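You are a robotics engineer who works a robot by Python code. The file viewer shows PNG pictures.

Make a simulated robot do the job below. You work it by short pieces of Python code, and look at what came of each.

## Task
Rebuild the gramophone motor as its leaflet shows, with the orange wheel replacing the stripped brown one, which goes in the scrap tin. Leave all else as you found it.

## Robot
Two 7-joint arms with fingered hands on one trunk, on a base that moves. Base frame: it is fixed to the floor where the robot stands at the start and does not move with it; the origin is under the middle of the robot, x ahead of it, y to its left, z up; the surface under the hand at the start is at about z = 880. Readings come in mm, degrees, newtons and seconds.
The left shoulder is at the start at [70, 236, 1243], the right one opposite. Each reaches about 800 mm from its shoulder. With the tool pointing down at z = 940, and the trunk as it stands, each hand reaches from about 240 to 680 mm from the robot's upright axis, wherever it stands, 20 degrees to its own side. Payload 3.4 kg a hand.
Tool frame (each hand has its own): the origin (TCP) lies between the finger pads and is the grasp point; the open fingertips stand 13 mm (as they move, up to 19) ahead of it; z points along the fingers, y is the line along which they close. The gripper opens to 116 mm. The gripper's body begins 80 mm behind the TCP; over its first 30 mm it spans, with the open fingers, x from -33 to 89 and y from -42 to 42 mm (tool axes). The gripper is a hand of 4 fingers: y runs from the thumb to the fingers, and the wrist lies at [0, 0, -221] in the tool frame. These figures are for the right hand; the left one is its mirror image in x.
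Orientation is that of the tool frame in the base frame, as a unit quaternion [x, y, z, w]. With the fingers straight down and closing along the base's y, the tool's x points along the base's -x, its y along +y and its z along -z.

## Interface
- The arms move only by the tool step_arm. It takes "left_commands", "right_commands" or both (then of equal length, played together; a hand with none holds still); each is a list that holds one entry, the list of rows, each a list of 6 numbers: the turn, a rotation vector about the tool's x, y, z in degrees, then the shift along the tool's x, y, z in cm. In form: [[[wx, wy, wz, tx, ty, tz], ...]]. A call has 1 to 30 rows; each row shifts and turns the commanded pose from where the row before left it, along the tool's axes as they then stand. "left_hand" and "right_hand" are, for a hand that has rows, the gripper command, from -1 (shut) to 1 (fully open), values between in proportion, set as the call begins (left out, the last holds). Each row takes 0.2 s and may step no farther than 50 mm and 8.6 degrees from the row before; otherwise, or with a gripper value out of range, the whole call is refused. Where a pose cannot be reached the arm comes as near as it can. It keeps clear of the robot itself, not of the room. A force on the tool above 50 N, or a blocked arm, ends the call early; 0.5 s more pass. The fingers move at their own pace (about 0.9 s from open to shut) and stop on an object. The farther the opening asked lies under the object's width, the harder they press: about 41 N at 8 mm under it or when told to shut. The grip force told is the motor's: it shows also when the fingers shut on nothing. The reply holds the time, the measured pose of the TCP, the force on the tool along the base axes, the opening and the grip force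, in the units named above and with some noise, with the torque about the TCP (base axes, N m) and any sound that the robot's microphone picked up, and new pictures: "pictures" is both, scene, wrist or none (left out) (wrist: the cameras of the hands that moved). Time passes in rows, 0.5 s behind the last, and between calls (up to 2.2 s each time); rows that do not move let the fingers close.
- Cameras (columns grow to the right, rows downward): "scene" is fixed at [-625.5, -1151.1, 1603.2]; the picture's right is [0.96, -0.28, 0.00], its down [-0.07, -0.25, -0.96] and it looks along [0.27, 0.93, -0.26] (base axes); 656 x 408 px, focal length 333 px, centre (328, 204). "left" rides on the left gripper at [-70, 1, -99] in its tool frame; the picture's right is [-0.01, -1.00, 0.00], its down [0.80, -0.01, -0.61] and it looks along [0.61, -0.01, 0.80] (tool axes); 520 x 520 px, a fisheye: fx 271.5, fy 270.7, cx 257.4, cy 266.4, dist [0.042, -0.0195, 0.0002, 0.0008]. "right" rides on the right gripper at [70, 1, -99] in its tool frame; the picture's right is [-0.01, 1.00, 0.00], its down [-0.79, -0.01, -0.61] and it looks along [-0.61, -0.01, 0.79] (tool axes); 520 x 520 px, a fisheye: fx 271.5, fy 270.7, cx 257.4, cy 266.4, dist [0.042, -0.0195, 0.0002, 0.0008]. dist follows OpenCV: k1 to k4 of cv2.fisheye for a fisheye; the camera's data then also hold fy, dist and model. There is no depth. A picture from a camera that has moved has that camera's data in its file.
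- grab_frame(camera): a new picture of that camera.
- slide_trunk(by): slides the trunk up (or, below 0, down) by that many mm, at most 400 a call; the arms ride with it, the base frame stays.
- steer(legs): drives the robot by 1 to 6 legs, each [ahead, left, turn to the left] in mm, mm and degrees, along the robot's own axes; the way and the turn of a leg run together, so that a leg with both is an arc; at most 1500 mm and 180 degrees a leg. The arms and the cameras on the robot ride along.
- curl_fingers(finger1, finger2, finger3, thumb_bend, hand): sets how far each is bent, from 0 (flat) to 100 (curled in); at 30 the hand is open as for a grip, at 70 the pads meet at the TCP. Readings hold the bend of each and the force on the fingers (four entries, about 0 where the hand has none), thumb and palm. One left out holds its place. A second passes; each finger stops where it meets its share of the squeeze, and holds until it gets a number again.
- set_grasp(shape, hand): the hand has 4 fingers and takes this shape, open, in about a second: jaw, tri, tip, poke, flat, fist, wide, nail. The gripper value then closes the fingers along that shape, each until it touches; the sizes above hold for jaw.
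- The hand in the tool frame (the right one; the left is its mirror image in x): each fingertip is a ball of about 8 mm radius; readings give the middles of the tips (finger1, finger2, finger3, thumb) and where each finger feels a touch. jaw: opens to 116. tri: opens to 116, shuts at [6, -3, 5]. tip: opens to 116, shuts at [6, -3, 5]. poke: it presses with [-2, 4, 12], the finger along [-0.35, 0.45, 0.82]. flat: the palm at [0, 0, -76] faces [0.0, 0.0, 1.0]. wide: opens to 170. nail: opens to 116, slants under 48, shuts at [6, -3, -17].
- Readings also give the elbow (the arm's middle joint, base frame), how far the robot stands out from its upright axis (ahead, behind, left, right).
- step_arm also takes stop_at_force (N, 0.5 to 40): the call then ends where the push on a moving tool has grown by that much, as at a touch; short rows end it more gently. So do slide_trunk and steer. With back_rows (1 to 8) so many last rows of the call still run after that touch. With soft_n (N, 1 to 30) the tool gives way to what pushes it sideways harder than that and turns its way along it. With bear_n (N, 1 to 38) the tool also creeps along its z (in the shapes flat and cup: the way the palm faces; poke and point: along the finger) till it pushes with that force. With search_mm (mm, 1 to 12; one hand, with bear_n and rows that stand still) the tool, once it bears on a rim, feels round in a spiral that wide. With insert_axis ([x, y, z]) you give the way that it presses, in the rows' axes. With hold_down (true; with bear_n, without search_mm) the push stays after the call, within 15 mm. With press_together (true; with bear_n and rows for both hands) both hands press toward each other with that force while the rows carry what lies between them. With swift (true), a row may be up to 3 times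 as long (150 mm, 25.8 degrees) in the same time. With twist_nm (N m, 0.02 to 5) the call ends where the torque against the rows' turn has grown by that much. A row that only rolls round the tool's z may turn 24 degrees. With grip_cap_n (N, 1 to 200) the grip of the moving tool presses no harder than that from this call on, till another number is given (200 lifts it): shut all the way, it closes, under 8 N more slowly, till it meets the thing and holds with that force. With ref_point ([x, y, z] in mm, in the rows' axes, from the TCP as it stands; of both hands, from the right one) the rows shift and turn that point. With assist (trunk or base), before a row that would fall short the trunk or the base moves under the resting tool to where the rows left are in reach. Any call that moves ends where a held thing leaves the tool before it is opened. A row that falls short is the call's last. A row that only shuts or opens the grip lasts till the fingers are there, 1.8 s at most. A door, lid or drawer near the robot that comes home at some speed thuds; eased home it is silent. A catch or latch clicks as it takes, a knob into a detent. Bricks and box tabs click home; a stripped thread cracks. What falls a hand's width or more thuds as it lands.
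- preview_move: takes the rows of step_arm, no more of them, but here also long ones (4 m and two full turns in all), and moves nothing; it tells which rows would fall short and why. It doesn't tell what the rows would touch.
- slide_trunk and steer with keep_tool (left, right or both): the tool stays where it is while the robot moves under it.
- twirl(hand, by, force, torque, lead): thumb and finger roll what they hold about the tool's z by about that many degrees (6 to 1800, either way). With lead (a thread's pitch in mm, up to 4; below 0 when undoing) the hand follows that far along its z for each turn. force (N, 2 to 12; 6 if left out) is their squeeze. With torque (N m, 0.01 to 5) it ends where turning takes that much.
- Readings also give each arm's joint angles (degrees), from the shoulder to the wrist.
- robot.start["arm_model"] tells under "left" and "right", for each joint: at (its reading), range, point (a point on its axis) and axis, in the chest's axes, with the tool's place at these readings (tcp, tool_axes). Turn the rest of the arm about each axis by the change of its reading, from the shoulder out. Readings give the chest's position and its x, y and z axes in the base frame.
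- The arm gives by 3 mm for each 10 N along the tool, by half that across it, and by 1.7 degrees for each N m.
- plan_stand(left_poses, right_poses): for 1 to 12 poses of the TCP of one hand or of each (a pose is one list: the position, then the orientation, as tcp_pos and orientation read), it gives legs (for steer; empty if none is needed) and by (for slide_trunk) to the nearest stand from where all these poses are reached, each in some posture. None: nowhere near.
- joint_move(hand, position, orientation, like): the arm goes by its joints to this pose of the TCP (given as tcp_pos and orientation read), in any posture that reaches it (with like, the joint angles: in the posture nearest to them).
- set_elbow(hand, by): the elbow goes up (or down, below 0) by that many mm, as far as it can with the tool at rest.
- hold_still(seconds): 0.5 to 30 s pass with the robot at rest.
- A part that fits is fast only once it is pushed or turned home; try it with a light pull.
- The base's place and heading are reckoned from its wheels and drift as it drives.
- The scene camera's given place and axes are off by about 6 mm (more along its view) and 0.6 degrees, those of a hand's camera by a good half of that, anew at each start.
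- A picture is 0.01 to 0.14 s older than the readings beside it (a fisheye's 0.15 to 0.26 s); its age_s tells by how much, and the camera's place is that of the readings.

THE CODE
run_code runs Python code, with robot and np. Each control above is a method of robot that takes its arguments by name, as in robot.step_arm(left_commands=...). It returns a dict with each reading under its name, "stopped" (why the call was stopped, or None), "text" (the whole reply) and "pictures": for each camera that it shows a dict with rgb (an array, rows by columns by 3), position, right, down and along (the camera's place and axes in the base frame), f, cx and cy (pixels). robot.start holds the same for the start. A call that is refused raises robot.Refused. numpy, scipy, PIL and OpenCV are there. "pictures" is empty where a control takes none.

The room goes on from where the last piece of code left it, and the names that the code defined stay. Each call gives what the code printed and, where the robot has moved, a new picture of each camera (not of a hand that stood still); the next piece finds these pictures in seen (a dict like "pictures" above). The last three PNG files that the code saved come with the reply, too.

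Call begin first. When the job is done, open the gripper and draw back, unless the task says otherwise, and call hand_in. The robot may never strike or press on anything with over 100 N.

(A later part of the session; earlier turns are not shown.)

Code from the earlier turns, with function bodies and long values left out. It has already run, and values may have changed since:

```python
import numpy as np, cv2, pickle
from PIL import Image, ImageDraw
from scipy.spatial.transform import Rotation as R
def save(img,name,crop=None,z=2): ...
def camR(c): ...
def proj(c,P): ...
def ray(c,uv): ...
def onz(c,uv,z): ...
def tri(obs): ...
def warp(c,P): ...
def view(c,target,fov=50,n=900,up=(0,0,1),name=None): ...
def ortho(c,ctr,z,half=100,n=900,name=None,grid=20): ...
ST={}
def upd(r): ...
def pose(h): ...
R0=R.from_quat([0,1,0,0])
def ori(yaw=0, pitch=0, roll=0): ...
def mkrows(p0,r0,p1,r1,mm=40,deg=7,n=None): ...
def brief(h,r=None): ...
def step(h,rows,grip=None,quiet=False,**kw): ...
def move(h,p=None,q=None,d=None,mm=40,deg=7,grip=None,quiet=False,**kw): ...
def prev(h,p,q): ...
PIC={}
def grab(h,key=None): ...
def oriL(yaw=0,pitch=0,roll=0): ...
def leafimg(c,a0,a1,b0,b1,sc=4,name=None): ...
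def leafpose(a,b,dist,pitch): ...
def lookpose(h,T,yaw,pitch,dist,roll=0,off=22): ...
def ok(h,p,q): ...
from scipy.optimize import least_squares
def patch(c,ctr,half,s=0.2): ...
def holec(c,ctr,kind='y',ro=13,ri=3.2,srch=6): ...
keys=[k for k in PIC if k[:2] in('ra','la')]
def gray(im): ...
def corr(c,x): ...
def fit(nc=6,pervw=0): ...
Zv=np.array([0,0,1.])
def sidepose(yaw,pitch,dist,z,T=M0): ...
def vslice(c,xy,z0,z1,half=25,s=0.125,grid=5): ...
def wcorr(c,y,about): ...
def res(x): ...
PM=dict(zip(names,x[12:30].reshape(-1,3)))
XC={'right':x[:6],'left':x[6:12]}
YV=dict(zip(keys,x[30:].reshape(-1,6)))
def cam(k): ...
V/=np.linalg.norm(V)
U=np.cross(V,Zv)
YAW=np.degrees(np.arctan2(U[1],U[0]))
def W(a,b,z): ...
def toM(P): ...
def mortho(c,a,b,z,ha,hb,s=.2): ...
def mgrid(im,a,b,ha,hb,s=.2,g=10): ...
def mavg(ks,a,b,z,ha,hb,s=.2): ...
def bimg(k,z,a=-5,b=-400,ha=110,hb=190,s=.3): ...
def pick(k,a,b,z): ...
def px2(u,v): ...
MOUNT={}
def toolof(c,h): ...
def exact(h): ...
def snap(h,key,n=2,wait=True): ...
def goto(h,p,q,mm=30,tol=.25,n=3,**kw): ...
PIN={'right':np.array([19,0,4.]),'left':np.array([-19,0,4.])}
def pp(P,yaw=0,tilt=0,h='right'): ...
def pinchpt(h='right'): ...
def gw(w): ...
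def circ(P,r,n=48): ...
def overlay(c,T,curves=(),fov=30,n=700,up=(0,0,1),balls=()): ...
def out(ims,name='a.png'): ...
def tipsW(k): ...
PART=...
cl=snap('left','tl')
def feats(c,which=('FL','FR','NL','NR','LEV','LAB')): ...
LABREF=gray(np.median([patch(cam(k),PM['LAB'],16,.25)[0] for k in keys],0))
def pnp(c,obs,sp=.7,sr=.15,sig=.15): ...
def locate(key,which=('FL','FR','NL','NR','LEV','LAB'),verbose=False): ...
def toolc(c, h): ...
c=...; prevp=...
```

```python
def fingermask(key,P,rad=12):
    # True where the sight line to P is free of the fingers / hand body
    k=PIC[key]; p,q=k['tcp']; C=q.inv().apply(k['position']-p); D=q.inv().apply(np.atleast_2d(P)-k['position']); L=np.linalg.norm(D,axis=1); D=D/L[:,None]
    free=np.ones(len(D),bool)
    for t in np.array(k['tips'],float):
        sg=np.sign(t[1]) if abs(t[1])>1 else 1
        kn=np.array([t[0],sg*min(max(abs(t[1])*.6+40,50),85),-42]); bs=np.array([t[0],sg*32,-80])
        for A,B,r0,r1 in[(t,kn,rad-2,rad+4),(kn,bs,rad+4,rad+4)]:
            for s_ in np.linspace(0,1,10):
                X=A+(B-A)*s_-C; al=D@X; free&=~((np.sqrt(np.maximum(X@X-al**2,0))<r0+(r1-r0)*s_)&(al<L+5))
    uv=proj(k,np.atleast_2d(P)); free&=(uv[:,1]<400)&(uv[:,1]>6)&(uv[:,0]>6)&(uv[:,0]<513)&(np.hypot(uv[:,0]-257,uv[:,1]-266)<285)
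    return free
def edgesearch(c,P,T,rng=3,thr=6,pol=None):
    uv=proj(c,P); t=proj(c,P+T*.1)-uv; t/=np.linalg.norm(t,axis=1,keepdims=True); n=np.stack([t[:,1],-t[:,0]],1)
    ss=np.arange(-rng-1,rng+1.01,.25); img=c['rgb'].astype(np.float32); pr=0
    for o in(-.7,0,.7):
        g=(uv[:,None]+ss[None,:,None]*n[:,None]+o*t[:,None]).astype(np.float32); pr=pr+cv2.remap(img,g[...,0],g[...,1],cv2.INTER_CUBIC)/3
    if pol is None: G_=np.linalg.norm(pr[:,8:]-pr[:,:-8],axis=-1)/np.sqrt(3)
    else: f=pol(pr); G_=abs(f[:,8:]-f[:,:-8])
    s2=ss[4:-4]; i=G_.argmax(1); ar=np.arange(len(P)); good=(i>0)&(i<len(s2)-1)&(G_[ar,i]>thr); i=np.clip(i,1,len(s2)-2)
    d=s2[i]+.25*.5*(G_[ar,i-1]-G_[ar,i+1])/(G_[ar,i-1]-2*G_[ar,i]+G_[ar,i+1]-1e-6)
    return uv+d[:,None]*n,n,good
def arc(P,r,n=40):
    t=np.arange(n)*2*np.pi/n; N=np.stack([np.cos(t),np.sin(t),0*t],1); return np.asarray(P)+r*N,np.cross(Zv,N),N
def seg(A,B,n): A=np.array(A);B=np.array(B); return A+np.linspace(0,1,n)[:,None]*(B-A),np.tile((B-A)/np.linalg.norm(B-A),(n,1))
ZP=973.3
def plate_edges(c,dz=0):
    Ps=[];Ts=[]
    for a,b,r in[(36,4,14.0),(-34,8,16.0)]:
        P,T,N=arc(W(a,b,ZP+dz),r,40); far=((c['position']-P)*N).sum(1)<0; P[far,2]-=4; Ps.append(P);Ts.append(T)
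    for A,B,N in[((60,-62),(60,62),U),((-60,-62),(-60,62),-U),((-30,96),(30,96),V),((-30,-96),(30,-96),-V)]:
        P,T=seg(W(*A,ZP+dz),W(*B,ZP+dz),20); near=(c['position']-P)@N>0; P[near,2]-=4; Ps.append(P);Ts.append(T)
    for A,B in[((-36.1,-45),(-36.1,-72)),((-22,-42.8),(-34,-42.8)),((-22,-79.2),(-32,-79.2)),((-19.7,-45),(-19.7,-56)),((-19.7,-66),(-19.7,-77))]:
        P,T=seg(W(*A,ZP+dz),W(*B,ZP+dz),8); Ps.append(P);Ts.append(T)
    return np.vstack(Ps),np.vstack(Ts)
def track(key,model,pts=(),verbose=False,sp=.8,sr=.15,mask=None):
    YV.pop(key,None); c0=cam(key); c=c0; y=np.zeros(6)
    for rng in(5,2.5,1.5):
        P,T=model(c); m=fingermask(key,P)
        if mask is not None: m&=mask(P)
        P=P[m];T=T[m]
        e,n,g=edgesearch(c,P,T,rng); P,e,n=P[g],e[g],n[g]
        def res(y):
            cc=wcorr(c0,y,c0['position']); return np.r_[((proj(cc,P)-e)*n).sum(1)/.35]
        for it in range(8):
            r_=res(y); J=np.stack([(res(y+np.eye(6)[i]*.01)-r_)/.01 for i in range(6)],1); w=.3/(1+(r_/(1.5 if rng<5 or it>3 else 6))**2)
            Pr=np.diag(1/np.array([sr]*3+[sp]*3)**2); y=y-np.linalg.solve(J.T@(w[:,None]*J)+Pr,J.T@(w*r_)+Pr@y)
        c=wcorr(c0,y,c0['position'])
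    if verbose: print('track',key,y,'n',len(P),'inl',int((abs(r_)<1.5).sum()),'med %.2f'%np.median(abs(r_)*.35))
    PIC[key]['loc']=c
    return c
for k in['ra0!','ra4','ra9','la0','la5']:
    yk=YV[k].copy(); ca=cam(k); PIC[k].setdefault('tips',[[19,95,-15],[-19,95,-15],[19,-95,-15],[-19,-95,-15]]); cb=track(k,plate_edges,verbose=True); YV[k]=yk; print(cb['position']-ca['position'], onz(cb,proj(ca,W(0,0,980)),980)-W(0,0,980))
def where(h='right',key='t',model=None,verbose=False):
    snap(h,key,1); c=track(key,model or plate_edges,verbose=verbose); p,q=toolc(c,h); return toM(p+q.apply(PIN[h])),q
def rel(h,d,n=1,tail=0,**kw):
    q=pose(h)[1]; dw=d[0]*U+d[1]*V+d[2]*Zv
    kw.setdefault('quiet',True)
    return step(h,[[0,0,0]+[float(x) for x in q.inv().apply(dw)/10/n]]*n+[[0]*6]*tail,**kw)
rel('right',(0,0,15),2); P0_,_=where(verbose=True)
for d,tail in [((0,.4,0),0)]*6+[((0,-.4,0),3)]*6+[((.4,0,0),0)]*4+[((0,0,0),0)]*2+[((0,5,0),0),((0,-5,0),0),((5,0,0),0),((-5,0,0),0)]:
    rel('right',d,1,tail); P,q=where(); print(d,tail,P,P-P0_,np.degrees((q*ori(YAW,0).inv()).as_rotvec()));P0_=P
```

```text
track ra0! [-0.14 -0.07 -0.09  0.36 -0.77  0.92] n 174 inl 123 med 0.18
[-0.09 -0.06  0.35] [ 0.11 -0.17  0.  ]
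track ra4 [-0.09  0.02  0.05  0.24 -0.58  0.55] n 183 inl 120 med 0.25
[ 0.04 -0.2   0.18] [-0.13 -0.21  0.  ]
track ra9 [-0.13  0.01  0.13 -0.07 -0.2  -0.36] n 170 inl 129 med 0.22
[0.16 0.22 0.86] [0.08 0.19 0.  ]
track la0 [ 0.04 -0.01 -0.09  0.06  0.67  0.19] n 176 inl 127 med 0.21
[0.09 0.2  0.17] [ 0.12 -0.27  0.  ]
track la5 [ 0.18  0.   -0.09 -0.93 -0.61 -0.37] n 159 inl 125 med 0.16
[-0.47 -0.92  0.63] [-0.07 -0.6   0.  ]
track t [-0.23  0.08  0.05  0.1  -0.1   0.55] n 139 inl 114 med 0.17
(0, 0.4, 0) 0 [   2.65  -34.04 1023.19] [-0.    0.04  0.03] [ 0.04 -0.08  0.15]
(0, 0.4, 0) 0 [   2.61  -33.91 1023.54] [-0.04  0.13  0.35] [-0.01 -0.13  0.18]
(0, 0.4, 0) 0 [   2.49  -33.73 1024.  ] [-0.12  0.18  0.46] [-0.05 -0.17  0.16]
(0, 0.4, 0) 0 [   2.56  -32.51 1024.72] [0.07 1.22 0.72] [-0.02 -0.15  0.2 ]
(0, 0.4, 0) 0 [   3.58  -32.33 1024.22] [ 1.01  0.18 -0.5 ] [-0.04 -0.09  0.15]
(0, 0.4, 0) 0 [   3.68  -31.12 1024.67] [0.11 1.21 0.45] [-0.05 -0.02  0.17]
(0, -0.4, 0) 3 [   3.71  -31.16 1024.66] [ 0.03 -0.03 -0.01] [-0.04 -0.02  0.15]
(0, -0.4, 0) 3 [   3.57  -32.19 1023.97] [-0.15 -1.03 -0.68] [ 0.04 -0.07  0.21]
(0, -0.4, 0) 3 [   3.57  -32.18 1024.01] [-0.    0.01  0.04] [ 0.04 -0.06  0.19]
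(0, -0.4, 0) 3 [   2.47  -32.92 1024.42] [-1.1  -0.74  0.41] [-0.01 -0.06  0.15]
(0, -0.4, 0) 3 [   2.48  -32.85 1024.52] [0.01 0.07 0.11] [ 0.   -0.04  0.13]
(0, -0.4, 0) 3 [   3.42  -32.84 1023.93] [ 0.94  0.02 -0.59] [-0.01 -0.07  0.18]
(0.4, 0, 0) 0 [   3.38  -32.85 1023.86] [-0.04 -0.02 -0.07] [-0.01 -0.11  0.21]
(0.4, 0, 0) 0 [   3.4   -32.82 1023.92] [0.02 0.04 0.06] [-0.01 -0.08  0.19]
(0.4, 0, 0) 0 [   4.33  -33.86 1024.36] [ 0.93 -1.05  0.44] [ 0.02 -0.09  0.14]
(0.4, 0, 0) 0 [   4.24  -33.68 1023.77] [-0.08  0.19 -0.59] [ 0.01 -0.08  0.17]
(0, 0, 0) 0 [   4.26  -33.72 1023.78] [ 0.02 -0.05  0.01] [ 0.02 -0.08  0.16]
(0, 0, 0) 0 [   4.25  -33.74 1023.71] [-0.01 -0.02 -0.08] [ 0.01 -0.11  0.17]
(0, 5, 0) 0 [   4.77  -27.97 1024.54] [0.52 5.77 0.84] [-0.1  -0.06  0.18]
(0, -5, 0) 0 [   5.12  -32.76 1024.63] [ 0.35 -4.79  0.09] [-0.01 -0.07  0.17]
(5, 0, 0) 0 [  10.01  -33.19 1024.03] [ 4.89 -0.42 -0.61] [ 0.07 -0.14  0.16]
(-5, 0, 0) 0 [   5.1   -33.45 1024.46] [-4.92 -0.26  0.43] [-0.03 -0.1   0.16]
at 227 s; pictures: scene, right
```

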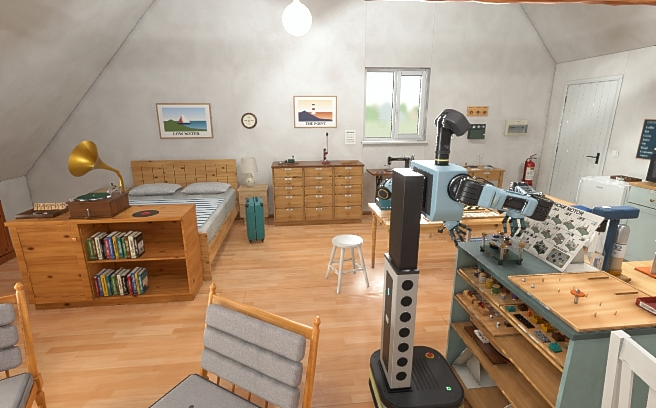

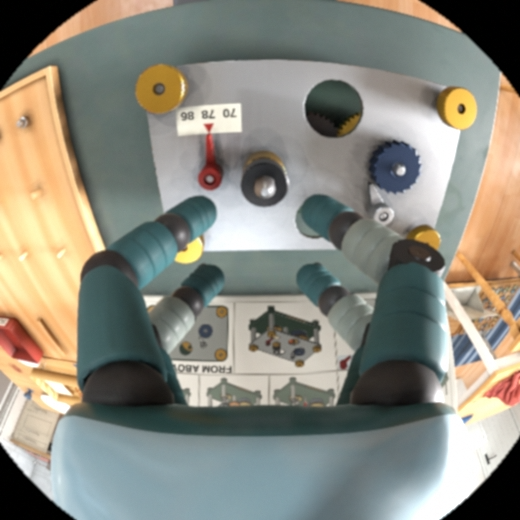

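```python
def servo(h,target,meas,tol=.45,n=7,ztol=.8,verbose=False):
    for i in range(n+1):
        e=np.asarray(target,float)-meas()
        if verbose: print('  err',e)
        if (np.hypot(e[0],e[1])<tol and abs(e[2])<ztol) or i==n: break
        g=1 if np.linalg.norm(e)>2 else .65
        r=rel(h,e*g,max(1,int(np.ceil(np.linalg.norm(e)/8))))
        if r['stopped']: break
    print('servo',h,i,'err',e); return e
def force(h,sec=.6):
    upd(robot.hold_still(seconds=sec)); F=np.array(ST[h+'_contact_force']); return np.array([F@U,F@V,F[2]])
def fstate(h='right'):
    print('  w',ST[h+'_grip_width'],'g',ST[h+'_grip_force'],'ff',ST[h+'_finger forces'],'tips',ST[h+'_fingertips'],{k:v for k,v in ST.items() if h in k and 'touch' in k})
def both(T,curves=(),fov=45,fovl=22,name='a.png',h='right',balls=False):
    o='left' if h=='right' else 'right'
    c=snap(h,'t'); cl=snap(o,'tl',wait=False)
    out([overlay(c,T,curves,fov,balls=tipsW('t') if balls else ()),overlay(cl,T,(),fovl)],name)
servo('right',(3.1,-31.7,1012),lambda:where()[0])
servo('right',(3.1,-31.7,994.8),lambda:where()[0])
print(force('right'))
r=step('right',[[0]*6]*4,grip=-1,grip_cap_n=8); fstate(); print(force('right'))
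both(W(3,-31.7,995)); PIC['collar_grip']=PIC['t']; print(r['text'])
```

```text
servo right 3 err [0.13 0.11 0.4 ]
servo right 2 err [ 0.1  -0.28 -0.44]
[0.1  0.02 0.2 ]
right p [666.4  99.1 998.7] zax [ 0.  0. -1.] yaw -11.0 F [-0.9, -0.8, 15.6] M [0.0, 0.29, -0.02] w 10.9 g 2.0 t 236.2 | stop: None
    right joints allow a turn about the tool's z of: [10.0, -330.0]
  w 10.9 g 2.0 ff [0.0, 0.0, 0.1, 0.1, 0.1, 0.1] tips [[18.3, 14.3, 3.9], [-19.0, 5.4, 4.0], [-17.6, -5.4, 6.3], [18.4, -16.1, 3.6]] {'right_touch': [None, None, None, [19.9, -28.1, 13.8]]}
[ 0.21 -1.08 12.6 ]
clock: 236.2
left_tcp_pos: [536.0, 267.2, 946.3]
left_orientation: [0.827, -0.386, 0.37, 0.174]
left_contact_force: [0.3, 0.7, -0.1]
left_mean force: [0.04, -0.02, 0.11]
left_moment: [-0.02, -0.02, 0.01]
left_grip_width: 169.9
left_grip_force: 0.1
left_shape: wide
left_bend: [0.0, 0.0, 0.0, 0.0]
left_finger forces: [0.0, 0.1, 0.1, 0.0, 0.0, 0.1]
left_fingertips: [[-19.3, 94.3, -14.4], [18.5, 93.8, -14.3], [19.4, -93.8, -14.0], [-19.3, -94.8, -14.4]]
left_joint angles: [-56.6, 42.4, 0.8, 144.0, 32.5, -33.1, -102.8]
left_elbow: [207.4, 586.5, 1166.2]
right_tcp_pos: [666.4, 99.1, 998.7]
right_orientation: [0.096, 0.995, 0.002, 0.0]
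right_contact_force: [-0.9, -0.8, 15.6]
right_mean force: [0.7, 0.0, 1.58]
right_moment: [0.0, 0.29, -0.02]
right_grip_width: 10.9
right_grip_force: 2.0
right_shape: tip
right_bend: [66.0, 71.0, 71.0, 63.0]
right_finger forces: [0.0, 0.0, 0.1, 0.1, 0.1, 0.1]
right_fingertips: [[18.3, 14.3, 3.9], [-19.0, 5.4, 4.0], [-17.6, -5.4, 6.3], [18.4, -16.1, 3.6]]
right_joint angles: [73.8, 11.6, -84.9, 84.5, -106.0, 89.8, 163.2]
right_elbow: [499.0, -156.7, 1228.7]
right joints allow a turn about the tool's z of: [10.0, -330.0]
trunk travel left (down, up): [-810.0, 130.0]
robot x, y, heading: [210.7, 155.4, -10.2]
stands out: [499.0, 263.0, 497.0, 323.0]
chest position: [217.2, 159.0, 1303.1]
chest axes: [[0.985, -0.1723, -0.0012], [0.1723, 0.985, -0.0009], [0.0014, 0.0007, 1.0]]
at 238 s; pictures: scene, right, a.png
```

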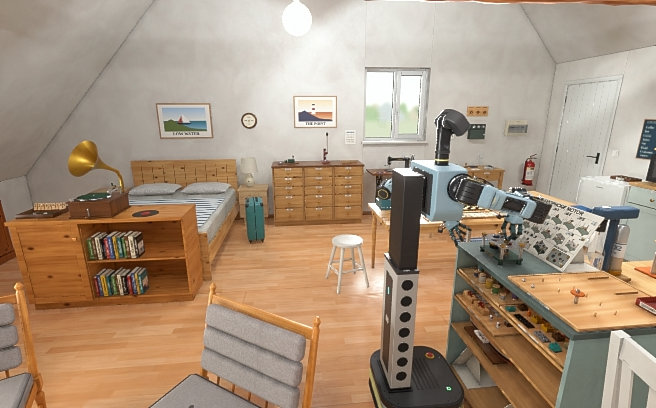

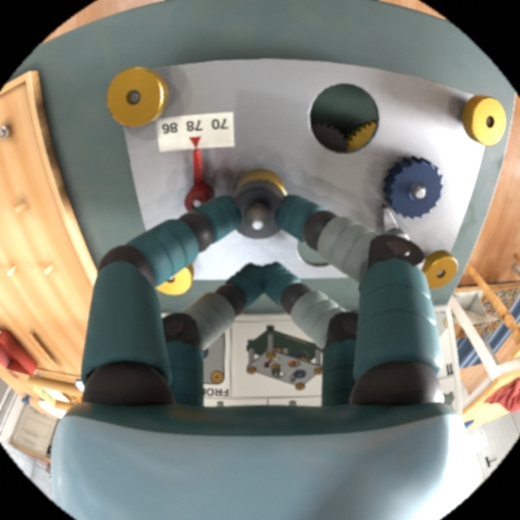

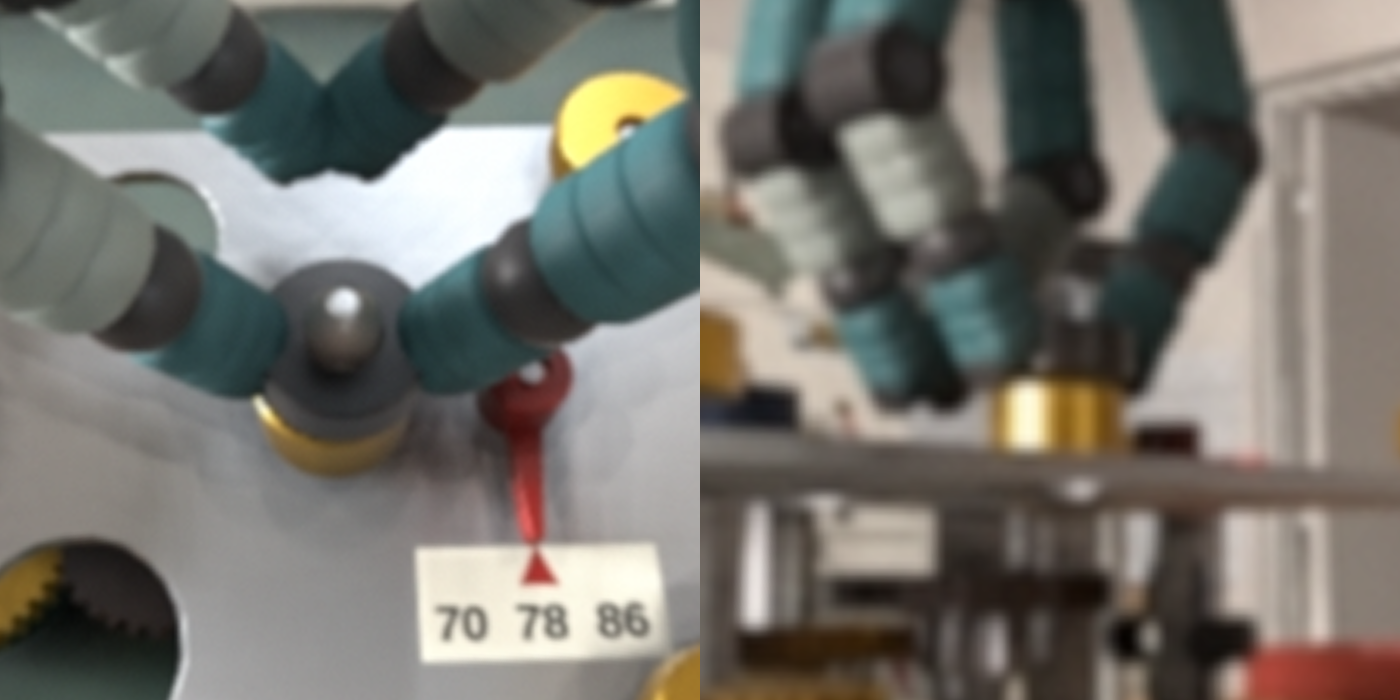

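```python
print(force('right')); fstate()
c=cam('tl'); out([overlay(c,W(3,-31.7,995),(),14,1000,balls=tipsW('t'))],'a.png')
r=step('right',[[0]*6]*3,grip=gw(36)); fstate(); print(force('right'))
```

```text
[-1.24 -2.49 15.2 ]
  w 9.1 g 7.5 ff [0.0, 0.1, 0.1, 0.0, 0.0, 0.0] tips [[18.9, 13.0, 3.7], [-19.0, 7.1, 6.7], [-19.2, -0.7, 4.0], [19.6, -14.0, 2.9]] {'right_touch': [None, None, None, [19.9, -28.1, 13.8]]}
right p [666.6  99.3 997.5] zax [ 0.  0. -1.] yaw -11.0 F [0.5, 0.5, -0.4] M [0.02, 0.04, -0.01] w 36.9 g 0.1 t 240.2 | stop: None
    right joints allow a turn about the tool's z of: [10.0, -330.0]
  w 36.9 g 0.1 ff [0.1, 0.1, 0.0, 0.0, 0.0, 0.0] tips [[18.4, 27.2, 4.1], [-18.1, 25.9, 4.5], [-18.6, -25.6, 4.3], [18.8, -25.4, 3.6]] {'right_touch': [None, None, None, [19.9, -28.1, 13.8]]}
[-0.63  0.08 -0.6 ]
at 241 s; pictures: scene, right, a.png
```

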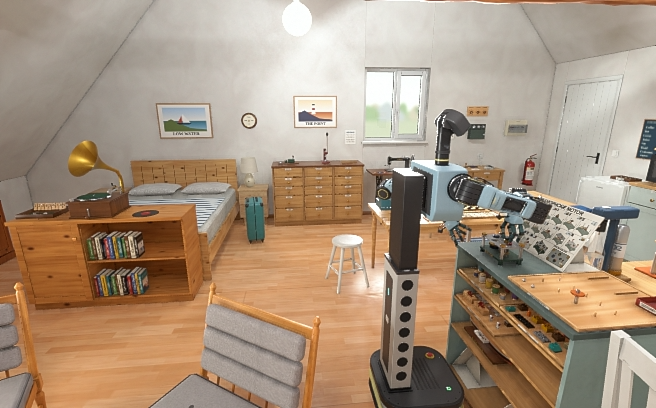

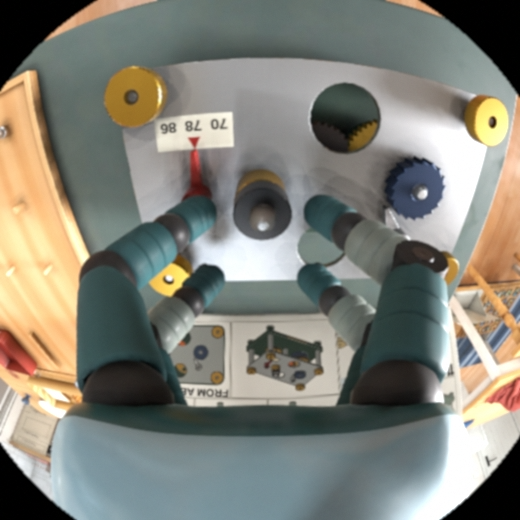

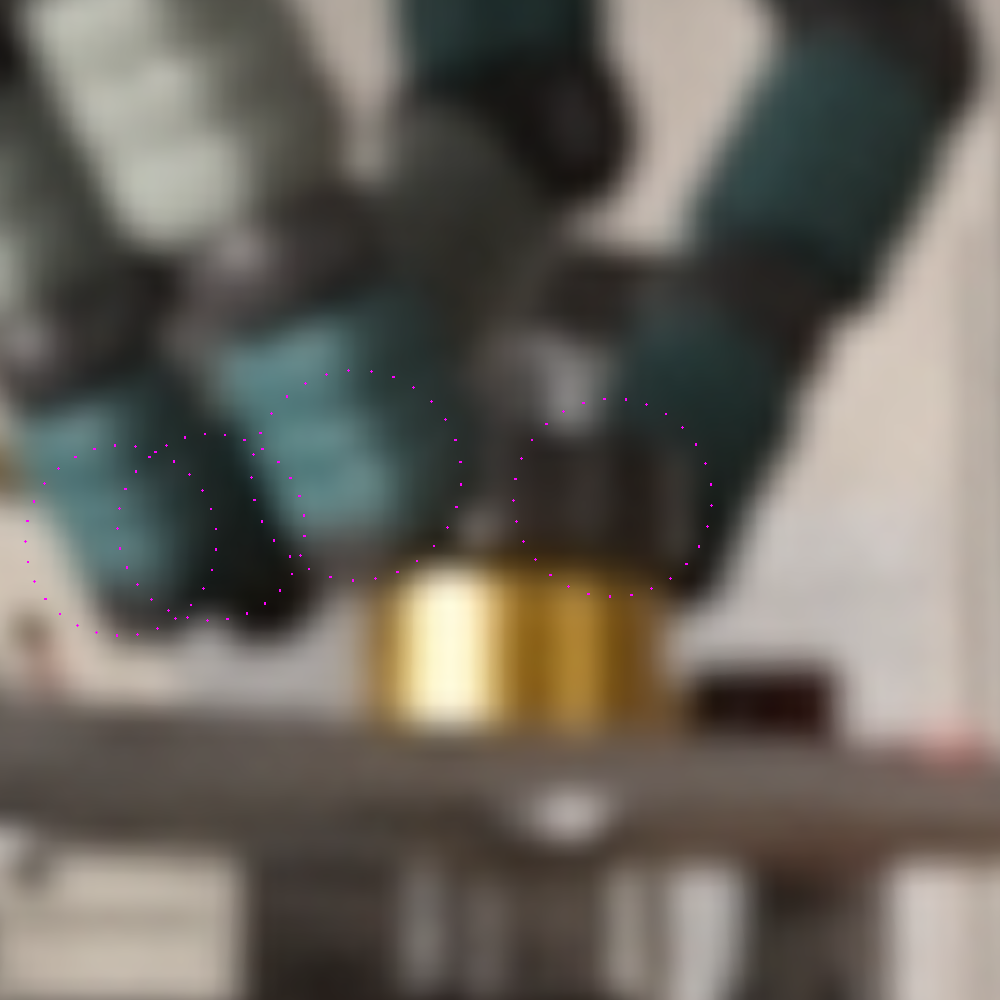

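```python
def upd(r):
    for k in [k for k in ST if 'touch' in k or 'mean' in k]: del ST[k]
    for k,v in r.items():
        if k not in('pictures','text'): ST[k]=v
    return r
c=track('collar_grip',plate_edges,verbose=True); p,q=toolc(c,'right'); print(toM(p+q.apply(PIN['right'])),np.degrees((q*ori(YAW,0).inv()).as_rotvec()))
P,q=where(verbose=True); print(P,np.degrees((q*ori(YAW,0).inv()).as_rotvec())); fstate()
c2=PIC['t']['loc']
out([overlay(c,W(3,-31.7,997),[circ(W(3.1,-31.7,999.5),11.2)],26,700),overlay(c2,W(3,-31.7,997),[circ(W(3.1,-31.7,999.5),11.2)],26,700)],'a.png')
```

```text
track collar_grip [-0.34  0.07  0.06 -0.77 -0.78  1.54] n 114 inl 95 med 0.16
[  2.56 -31.56 996.92] [-0.08  0.1   0.24]
track t [-0.24  0.05  0.11  0.16 -0.1   0.64] n 118 inl 98 med 0.18
[  2.95 -31.21 994.71] [-0.14 -0.05  0.22]
  w 36.9 g 0.1 ff [0.0, 0.0, 0.0, 0.0, 0.0, 0.0] tips [[18.4, 27.2, 4.1], [-18.1, 25.9, 4.5], [-18.6, -25.6, 4.3], [18.8, -25.4, 3.6]] {}
at 241 s; pictures: scene, a.png
```

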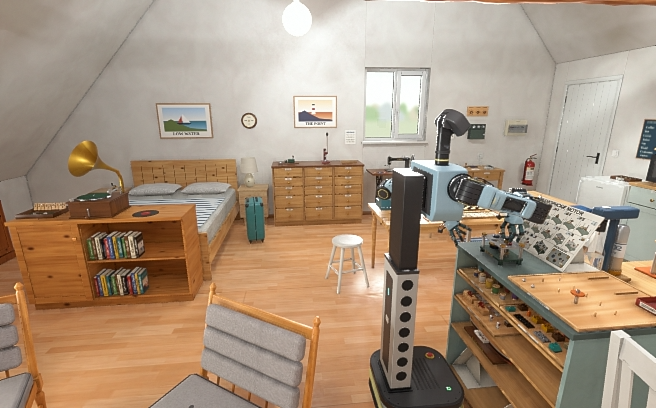

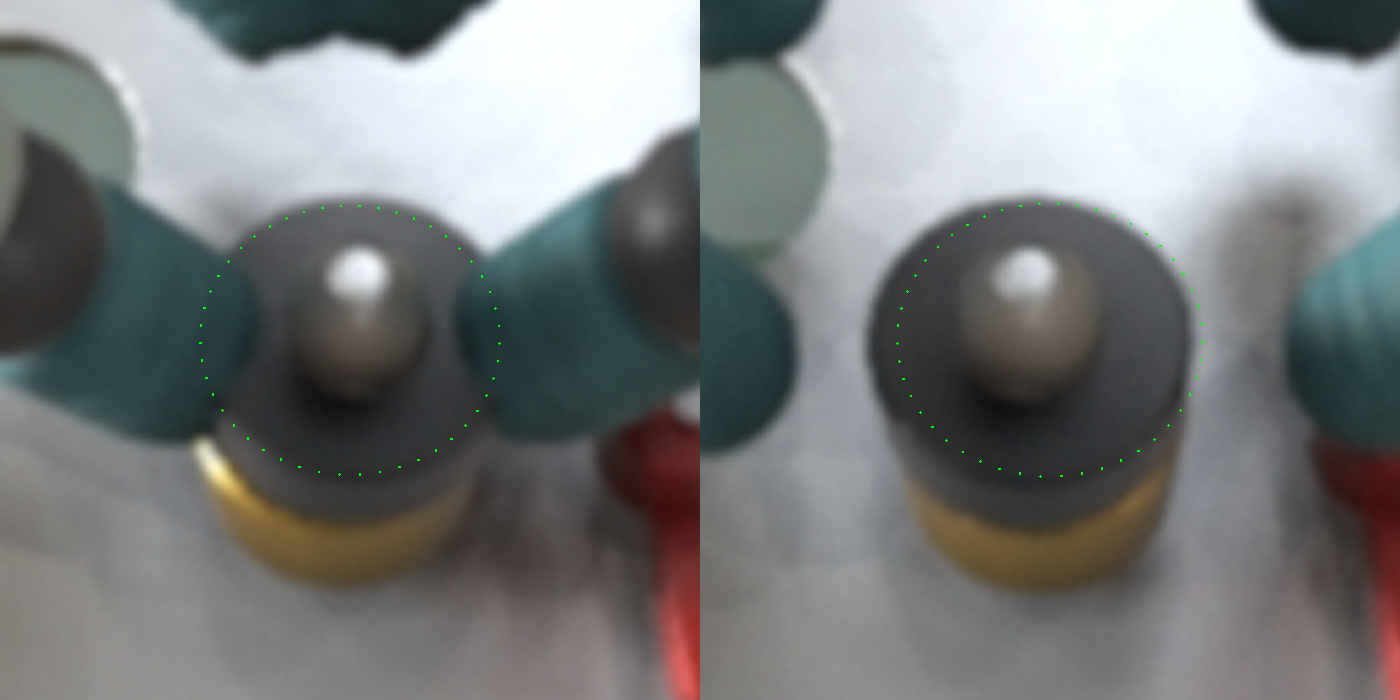

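```python
rel('right',(0,1,0.5))
for w in [30,26.5,23,19.5,16]:
    r=step('right',[[0]*6]*3,grip=gw(w),quiet=True); F=force('right'); print(w,F,ST['right_moment']); fstate()
both(W(3,-31.7,995),fov=26,fovl=14)
```

```text
30 [ 0.08 -0.39 -0.1 ] [-0.03, -0.01, 0.0]
  w 29.5 g 0.1 ff [0.0, 0.0, 0.0, 0.1, 0.1, 0.0] tips [[19.0, 23.2, 5.2], [-19.1, 23.9, 4.8], [-19.5, -23.1, 4.8], [18.9, -23.0, 5.8]] {}
26.5 [-0.33  0.14  0.6 ] [0.0, 0.01, -0.02]
  w 26.1 g 0.0 ff [0.0, 0.0, 0.0, 0.0, 0.0, 0.1] tips [[18.5, 22.3, 3.8], [-19.6, 21.0, 4.1], [-19.1, -20.9, 5.3], [18.6, -21.1, 5.0]] {}
23 [ 0.33 -0.14  0.2 ] [0.03, 0.0, 0.0]
  w 21.6 g 1.3 ff [0.0, 0.0, 0.1, 0.0, 0.2, 0.0] tips [[19.7, 17.9, 4.4], [-19.6, 16.3, 3.8], [-19.3, -18.0, 4.2], [19.3, -17.9, 3.2]] {}
19.5 [-0.33 -0.37  8.4 ] [0.06, 0.12, 0.02]
  w 18.3 g 1.3 ff [0.0, 0.1, 0.0, 0.0, 0.1, 0.0] tips [[19.3, 16.0, 3.5], [-19.2, 15.1, 3.9], [-19.0, -15.7, 4.1], [18.8, -17.2, 3.8]] {}
16 [-0.41 -0.49 12.5 ] [0.01, 0.3, 0.0]
  w 16.5 g 0.9 ff [0.1, 0.0, 0.0, 0.0, 0.0, 0.0] tips [[19.5, 17.4, 5.3], [-18.9, 14.0, 4.0], [-18.0, -12.6, 3.2], [18.9, -16.1, 4.3]] {}
at 252 s; pictures: scene, right, a.png
```

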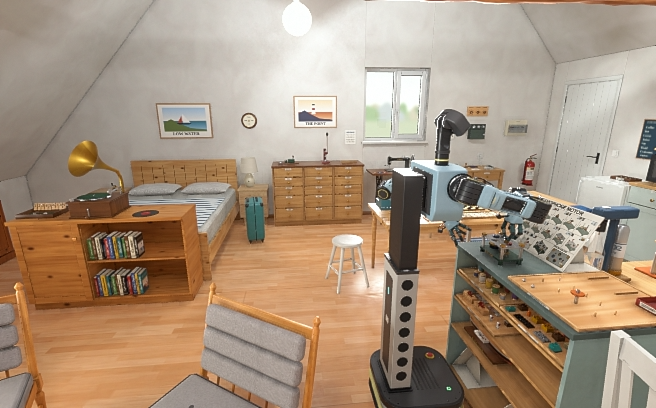

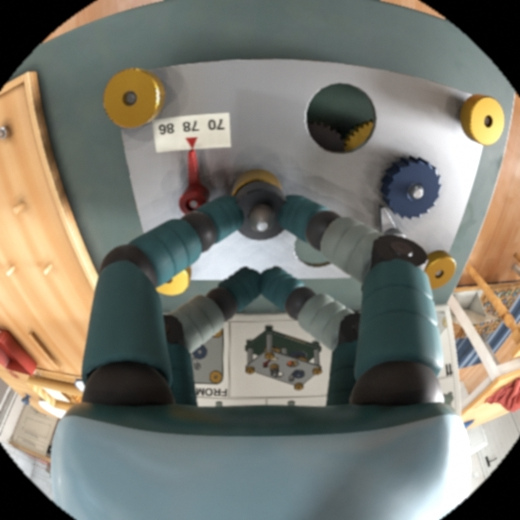

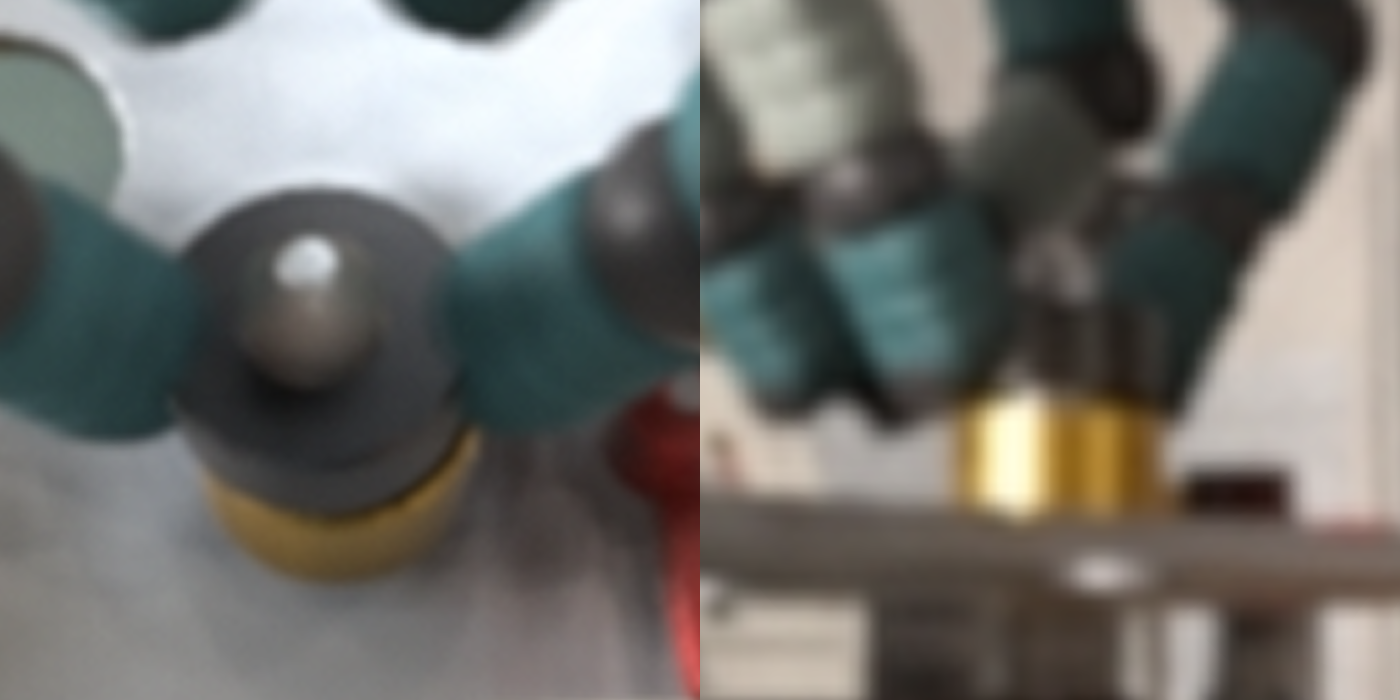

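```python
for i in range(5):
    r=rel('right',(0,0,2),stop_at_force=None) if False else rel('right',(0,0,2)); print(force('right'),ST['stopped']); fstate()
both(W(3,-31.7,1000),fov=30,fovl=16); c=track('t',plate_edges); p,q=toolc(c,'right'); print(toM(p+q.apply(PIN['right'])))
```

```text
[ 0.35 -0.75  0.5 ] None
  w 11.7 g 0.6 ff [0.9, 0.1, 0.0, 0.0, 1.0, 0.0] tips [[19.3, 14.5, 5.2], [-19.5, 12.2, 3.4], [-19.1, -11.4, 4.8], [19.1, -15.7, 5.3]] {'right_touch': [[19.1, 10.9, 5.1], None, None, [19.3, -10.9, 4.7]]}
[-0.26 -0.76 -1.6 ] None
  w 12.1 g 1.2 ff [0.8, 0.1, 0.0, 0.1, 0.8, 0.0] tips [[19.3, 14.5, 5.2], [-19.5, 12.2, 3.4], [-19.4, -12.0, 3.9], [19.1, -15.7, 5.3]] {'right_touch': [[18.5, 10.7, 5.8], None, None, [18.9, -11.1, 5.5]]}
[ 0.19 -0.47 -1.2 ] None
  w 12.0 g 0.6 ff [0.9, 0.0, 0.0, 0.0, 1.0, 0.0] tips [[19.3, 14.5, 5.2], [-19.5, 12.2, 3.4], [-19.4, -12.0, 3.9], [19.1, -15.7, 5.3]] {'right_touch': [[19.0, 11.1, 5.2], None, None, [19.0, -10.5, 5.2]]}
[0.08 0.12 1.4 ] None
  w 11.1 g 0.7 ff [0.6, 0.0, 0.0, 0.0, 0.6, 0.0] tips [[19.3, 14.5, 5.2], [-19.5, 12.2, 3.4], [-18.9, -10.9, 4.3], [18.7, -14.3, 4.4]] {'right_touch': [[18.7, 11.6, 6.4], None, None, [18.6, -11.3, 6.0]]}
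[0.14 0.33 0.1 ] None
  w 13.9 g 0.9 ff [0.1, 0.0, 0.0, 0.1, 0.0, 0.1] tips [[19.5, 15.6, 5.0], [-18.6, 14.3, 3.9], [-19.0, -14.2, 4.2], [18.9, -15.1, 5.0]] {}
[   1.27  -30.97 1005.92]
at 261 s; pictures: scene, right, a.png
```

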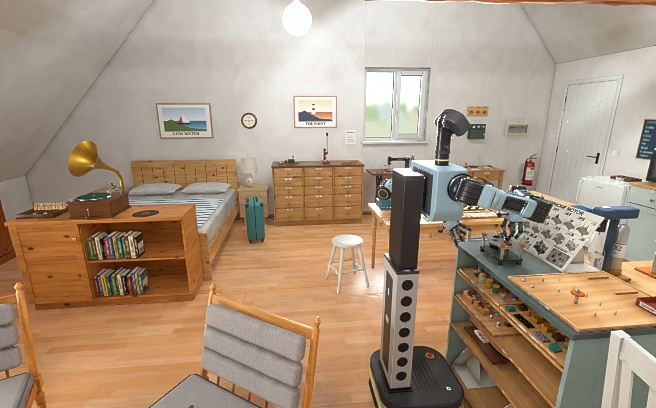

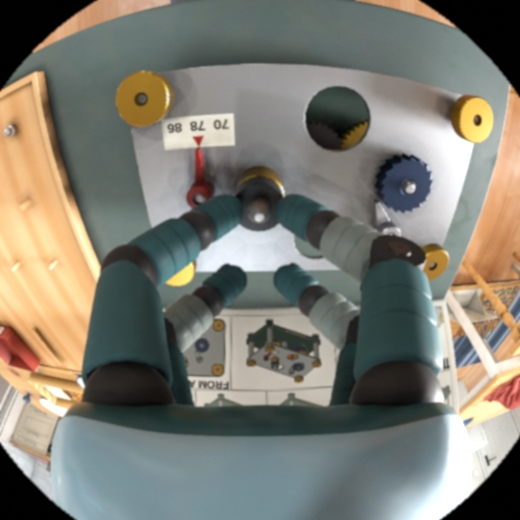

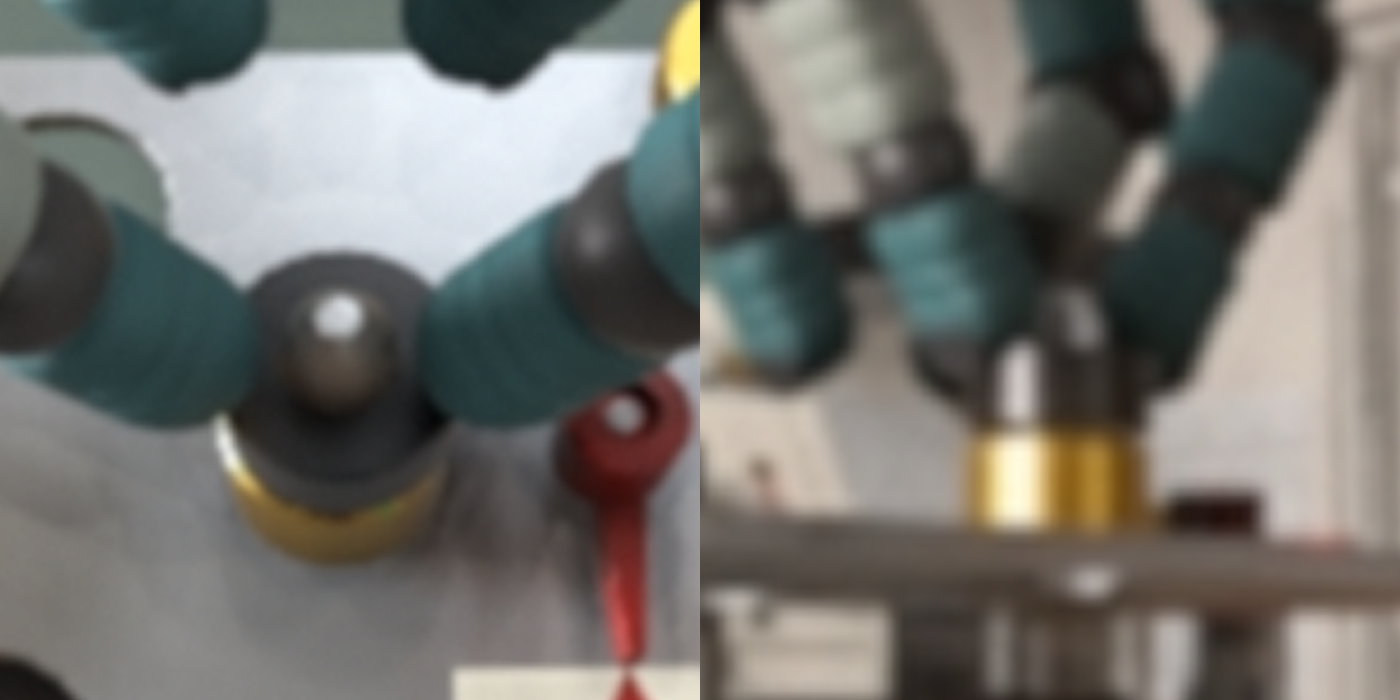

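```python
r=step('right',[[0]*6]*2,grip=gw(34),quiet=True)
servo('right',(3.1,-31.0,998.0),lambda:where()[0],ztol=.5)
r=step('right',[[0]*6]*5,grip=-1,quiet=True); print(force('right')); fstate(); print(force('right',1.5)); fstate()
for i in range(3):
    r=rel('right',(0,0,2)); print(force('right'),ST['stopped']); fstate()
both(W(3,-31.7,1000),fov=30,fovl=16); c=track('t',plate_edges); p,q=toolc(c,'right'); print(toM(p+q.apply(PIN['right'])))
```

```text
servo right 6 err [0.17 0.4  0.45]
[-0.27  0.35  0.2 ]
  w 9.9 g 7.5 ff [7.3, 0.0, 0.0, 0.0, 7.4, 0.0] tips [[19.4, 16.8, 4.3], [-19.1, 5.2, 5.2], [-19.4, -4.3, 5.0], [18.9, -17.0, 4.7]] {'right_touch': [[18.2, 10.8, 4.7], None, None, [19.1, -10.5, 5.1]]}
[-0.21  0.57 -0.6 ]
  w 9.9 g 8.3 ff [7.4, 0.0, 0.0, 0.0, 7.3, 0.0] tips [[19.4, 16.8, 4.3], [-19.1, 5.2, 5.2], [-19.4, -4.3, 5.0], [18.9, -17.0, 4.7]] {'right_touch': [[18.9, 11.5, 4.3], None, None, [18.9, -11.3, 5.2]]}
[ 0.1  -0.49 -2.7 ] None
  w 9.9 g 8.1 ff [7.1, 0.0, 0.0, 0.0, 7.3, 0.0] tips [[19.4, 16.8, 4.3], [-19.1, 5.2, 5.2], [-19.4, -4.3, 5.0], [18.9, -17.0, 4.7]] {'right_touch': [[19.1, 11.5, 4.8], None, None, [19.2, -10.8, 4.5]]}
[-0.88 -0.17 -5.1 ] None
  w 9.9 g 8.3 ff [6.8, 0.0, 0.1, 0.0, 7.1, 0.1] tips [[19.4, 16.8, 4.3], [-19.1, 5.2, 5.2], [-19.4, -4.3, 5.0], [18.9, -17.0, 4.7]] {'right_touch': [[19.4, 11.2, 5.2], None, None, [19.6, -11.0, 4.3]]}
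[-0.8   0.45 -0.1 ] None
  w 10.0 g 8.1 ff [7.4, 0.0, 0.1, 0.0, 7.4, 0.0] tips [[19.4, 16.8, 4.3], [-19.1, 5.2, 5.2], [-19.4, -4.3, 5.0], [18.9, -17.0, 4.7]] {'right_touch': [[18.3, 11.9, 5.0], None, None, [18.8, -11.2, 5.2]]}
[   3.2   -31.   1003.74]
at 277 s; pictures: scene, right, a.png
```

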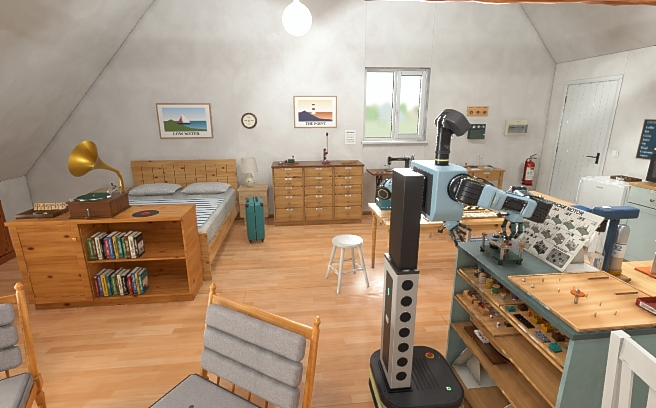

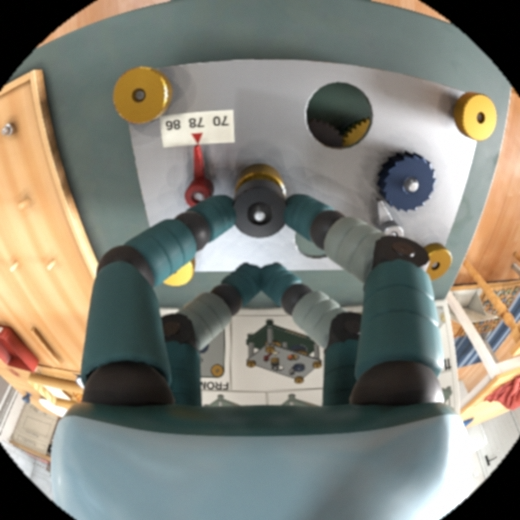

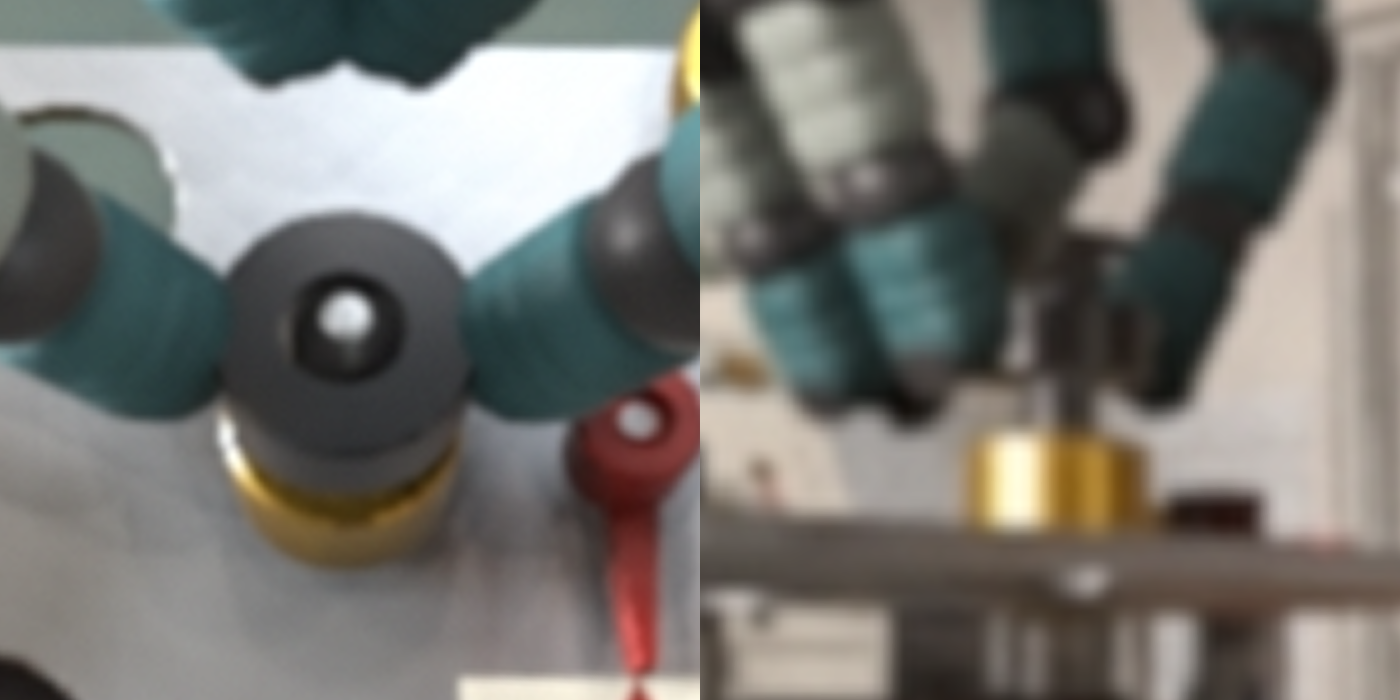

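```python
r=rel('right',(0,0,30),6,stop_at_force=5); brief('right',r); fstate()
def fitc(c,P0,r,rng=3,z=None,sel=None,freer=True,key=None,n=60,verbose=True,pol=None):
    P0=np.array(P0,float)
    for it,rg in enumerate((rng,2,1.2)):
        P,T,N=arc(P0,r,n); m=np.ones(n,bool)
        if sel is not None: m&=sel(N,P)
        if key is not None: m&=fingermask(key,P,10)
        e,nn_,g=edgesearch(c,P[m],T[m],rg,4,pol); E=onz(c,e[g],P0[2])
        s_=least_squares(lambda x:np.r_[np.hypot(E[:,0]-x[0],E[:,1]-x[1])-x[2],(x[2]-r)*(.05 if freer else 10)],[P0[0],P0[1],r],loss='cauchy',f_scale=.15)
        P0[:2]=s_.x[:2]; r=s_.x[2]
    if verbose: print('fitc',toM(P0),'r %.2f'%r,'n',g.sum(),'med %.2f'%np.median(abs(s_.fun)))
    return P0,r
def tool(key): return PIC[key]['tcp']
c=snap('right','t'); p,q=tool('t'); Pc=p+q.apply(PIN['right'])+[0,0,2.0]
Ph,rh=fitc(c,Pc,5.3); Po,ro=fitc(c,Pc,11.3,sel=lambda N,P:(N@U)>.5,freer=False); print(q.inv().apply(Ph-p),q.inv().apply(Po-p))
cl=snap('left','tl',wait=False)
out([overlay(c,Pc,[circ(Ph,rh),circ(Po,ro)],26),overlay(cl,Pc,(),16)])
```

```text
right p [ 666.2   98.2 1037.9] zax [ 0.  0. -1.] yaw -11.0 F [-0.5, 0.7, -0.3] M [-0.01, 0.0, -0.05] w 10.0 g 7.9 t 279.1 | stop: None
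    right joints allow a turn about the tool's z of: [10.0, -330.0]
  w 10.0 g 7.9 ff [7.4, 0.0, 0.0, 0.1, 7.4, 0.0] tips [[19.4, 16.8, 4.3], [-19.1, 5.2, 5.2], [-19.4, -4.3, 5.0], [18.9, -17.0, 4.7]] {'right_touch': [[19.3, 10.4, 4.7], None, None, [19.8, -11.4, 4.5]]}
fitc [   4.65  -30.55 1035.28] r 5.55 n 52 med 0.03
fitc [   5.29  -30.57 1035.28] r 11.30 n 20 med 0.04
[18.38  0.1   2.  ] [17.73  0.08  2.  ]
at 280 s; pictures: scene, right, a.png
```

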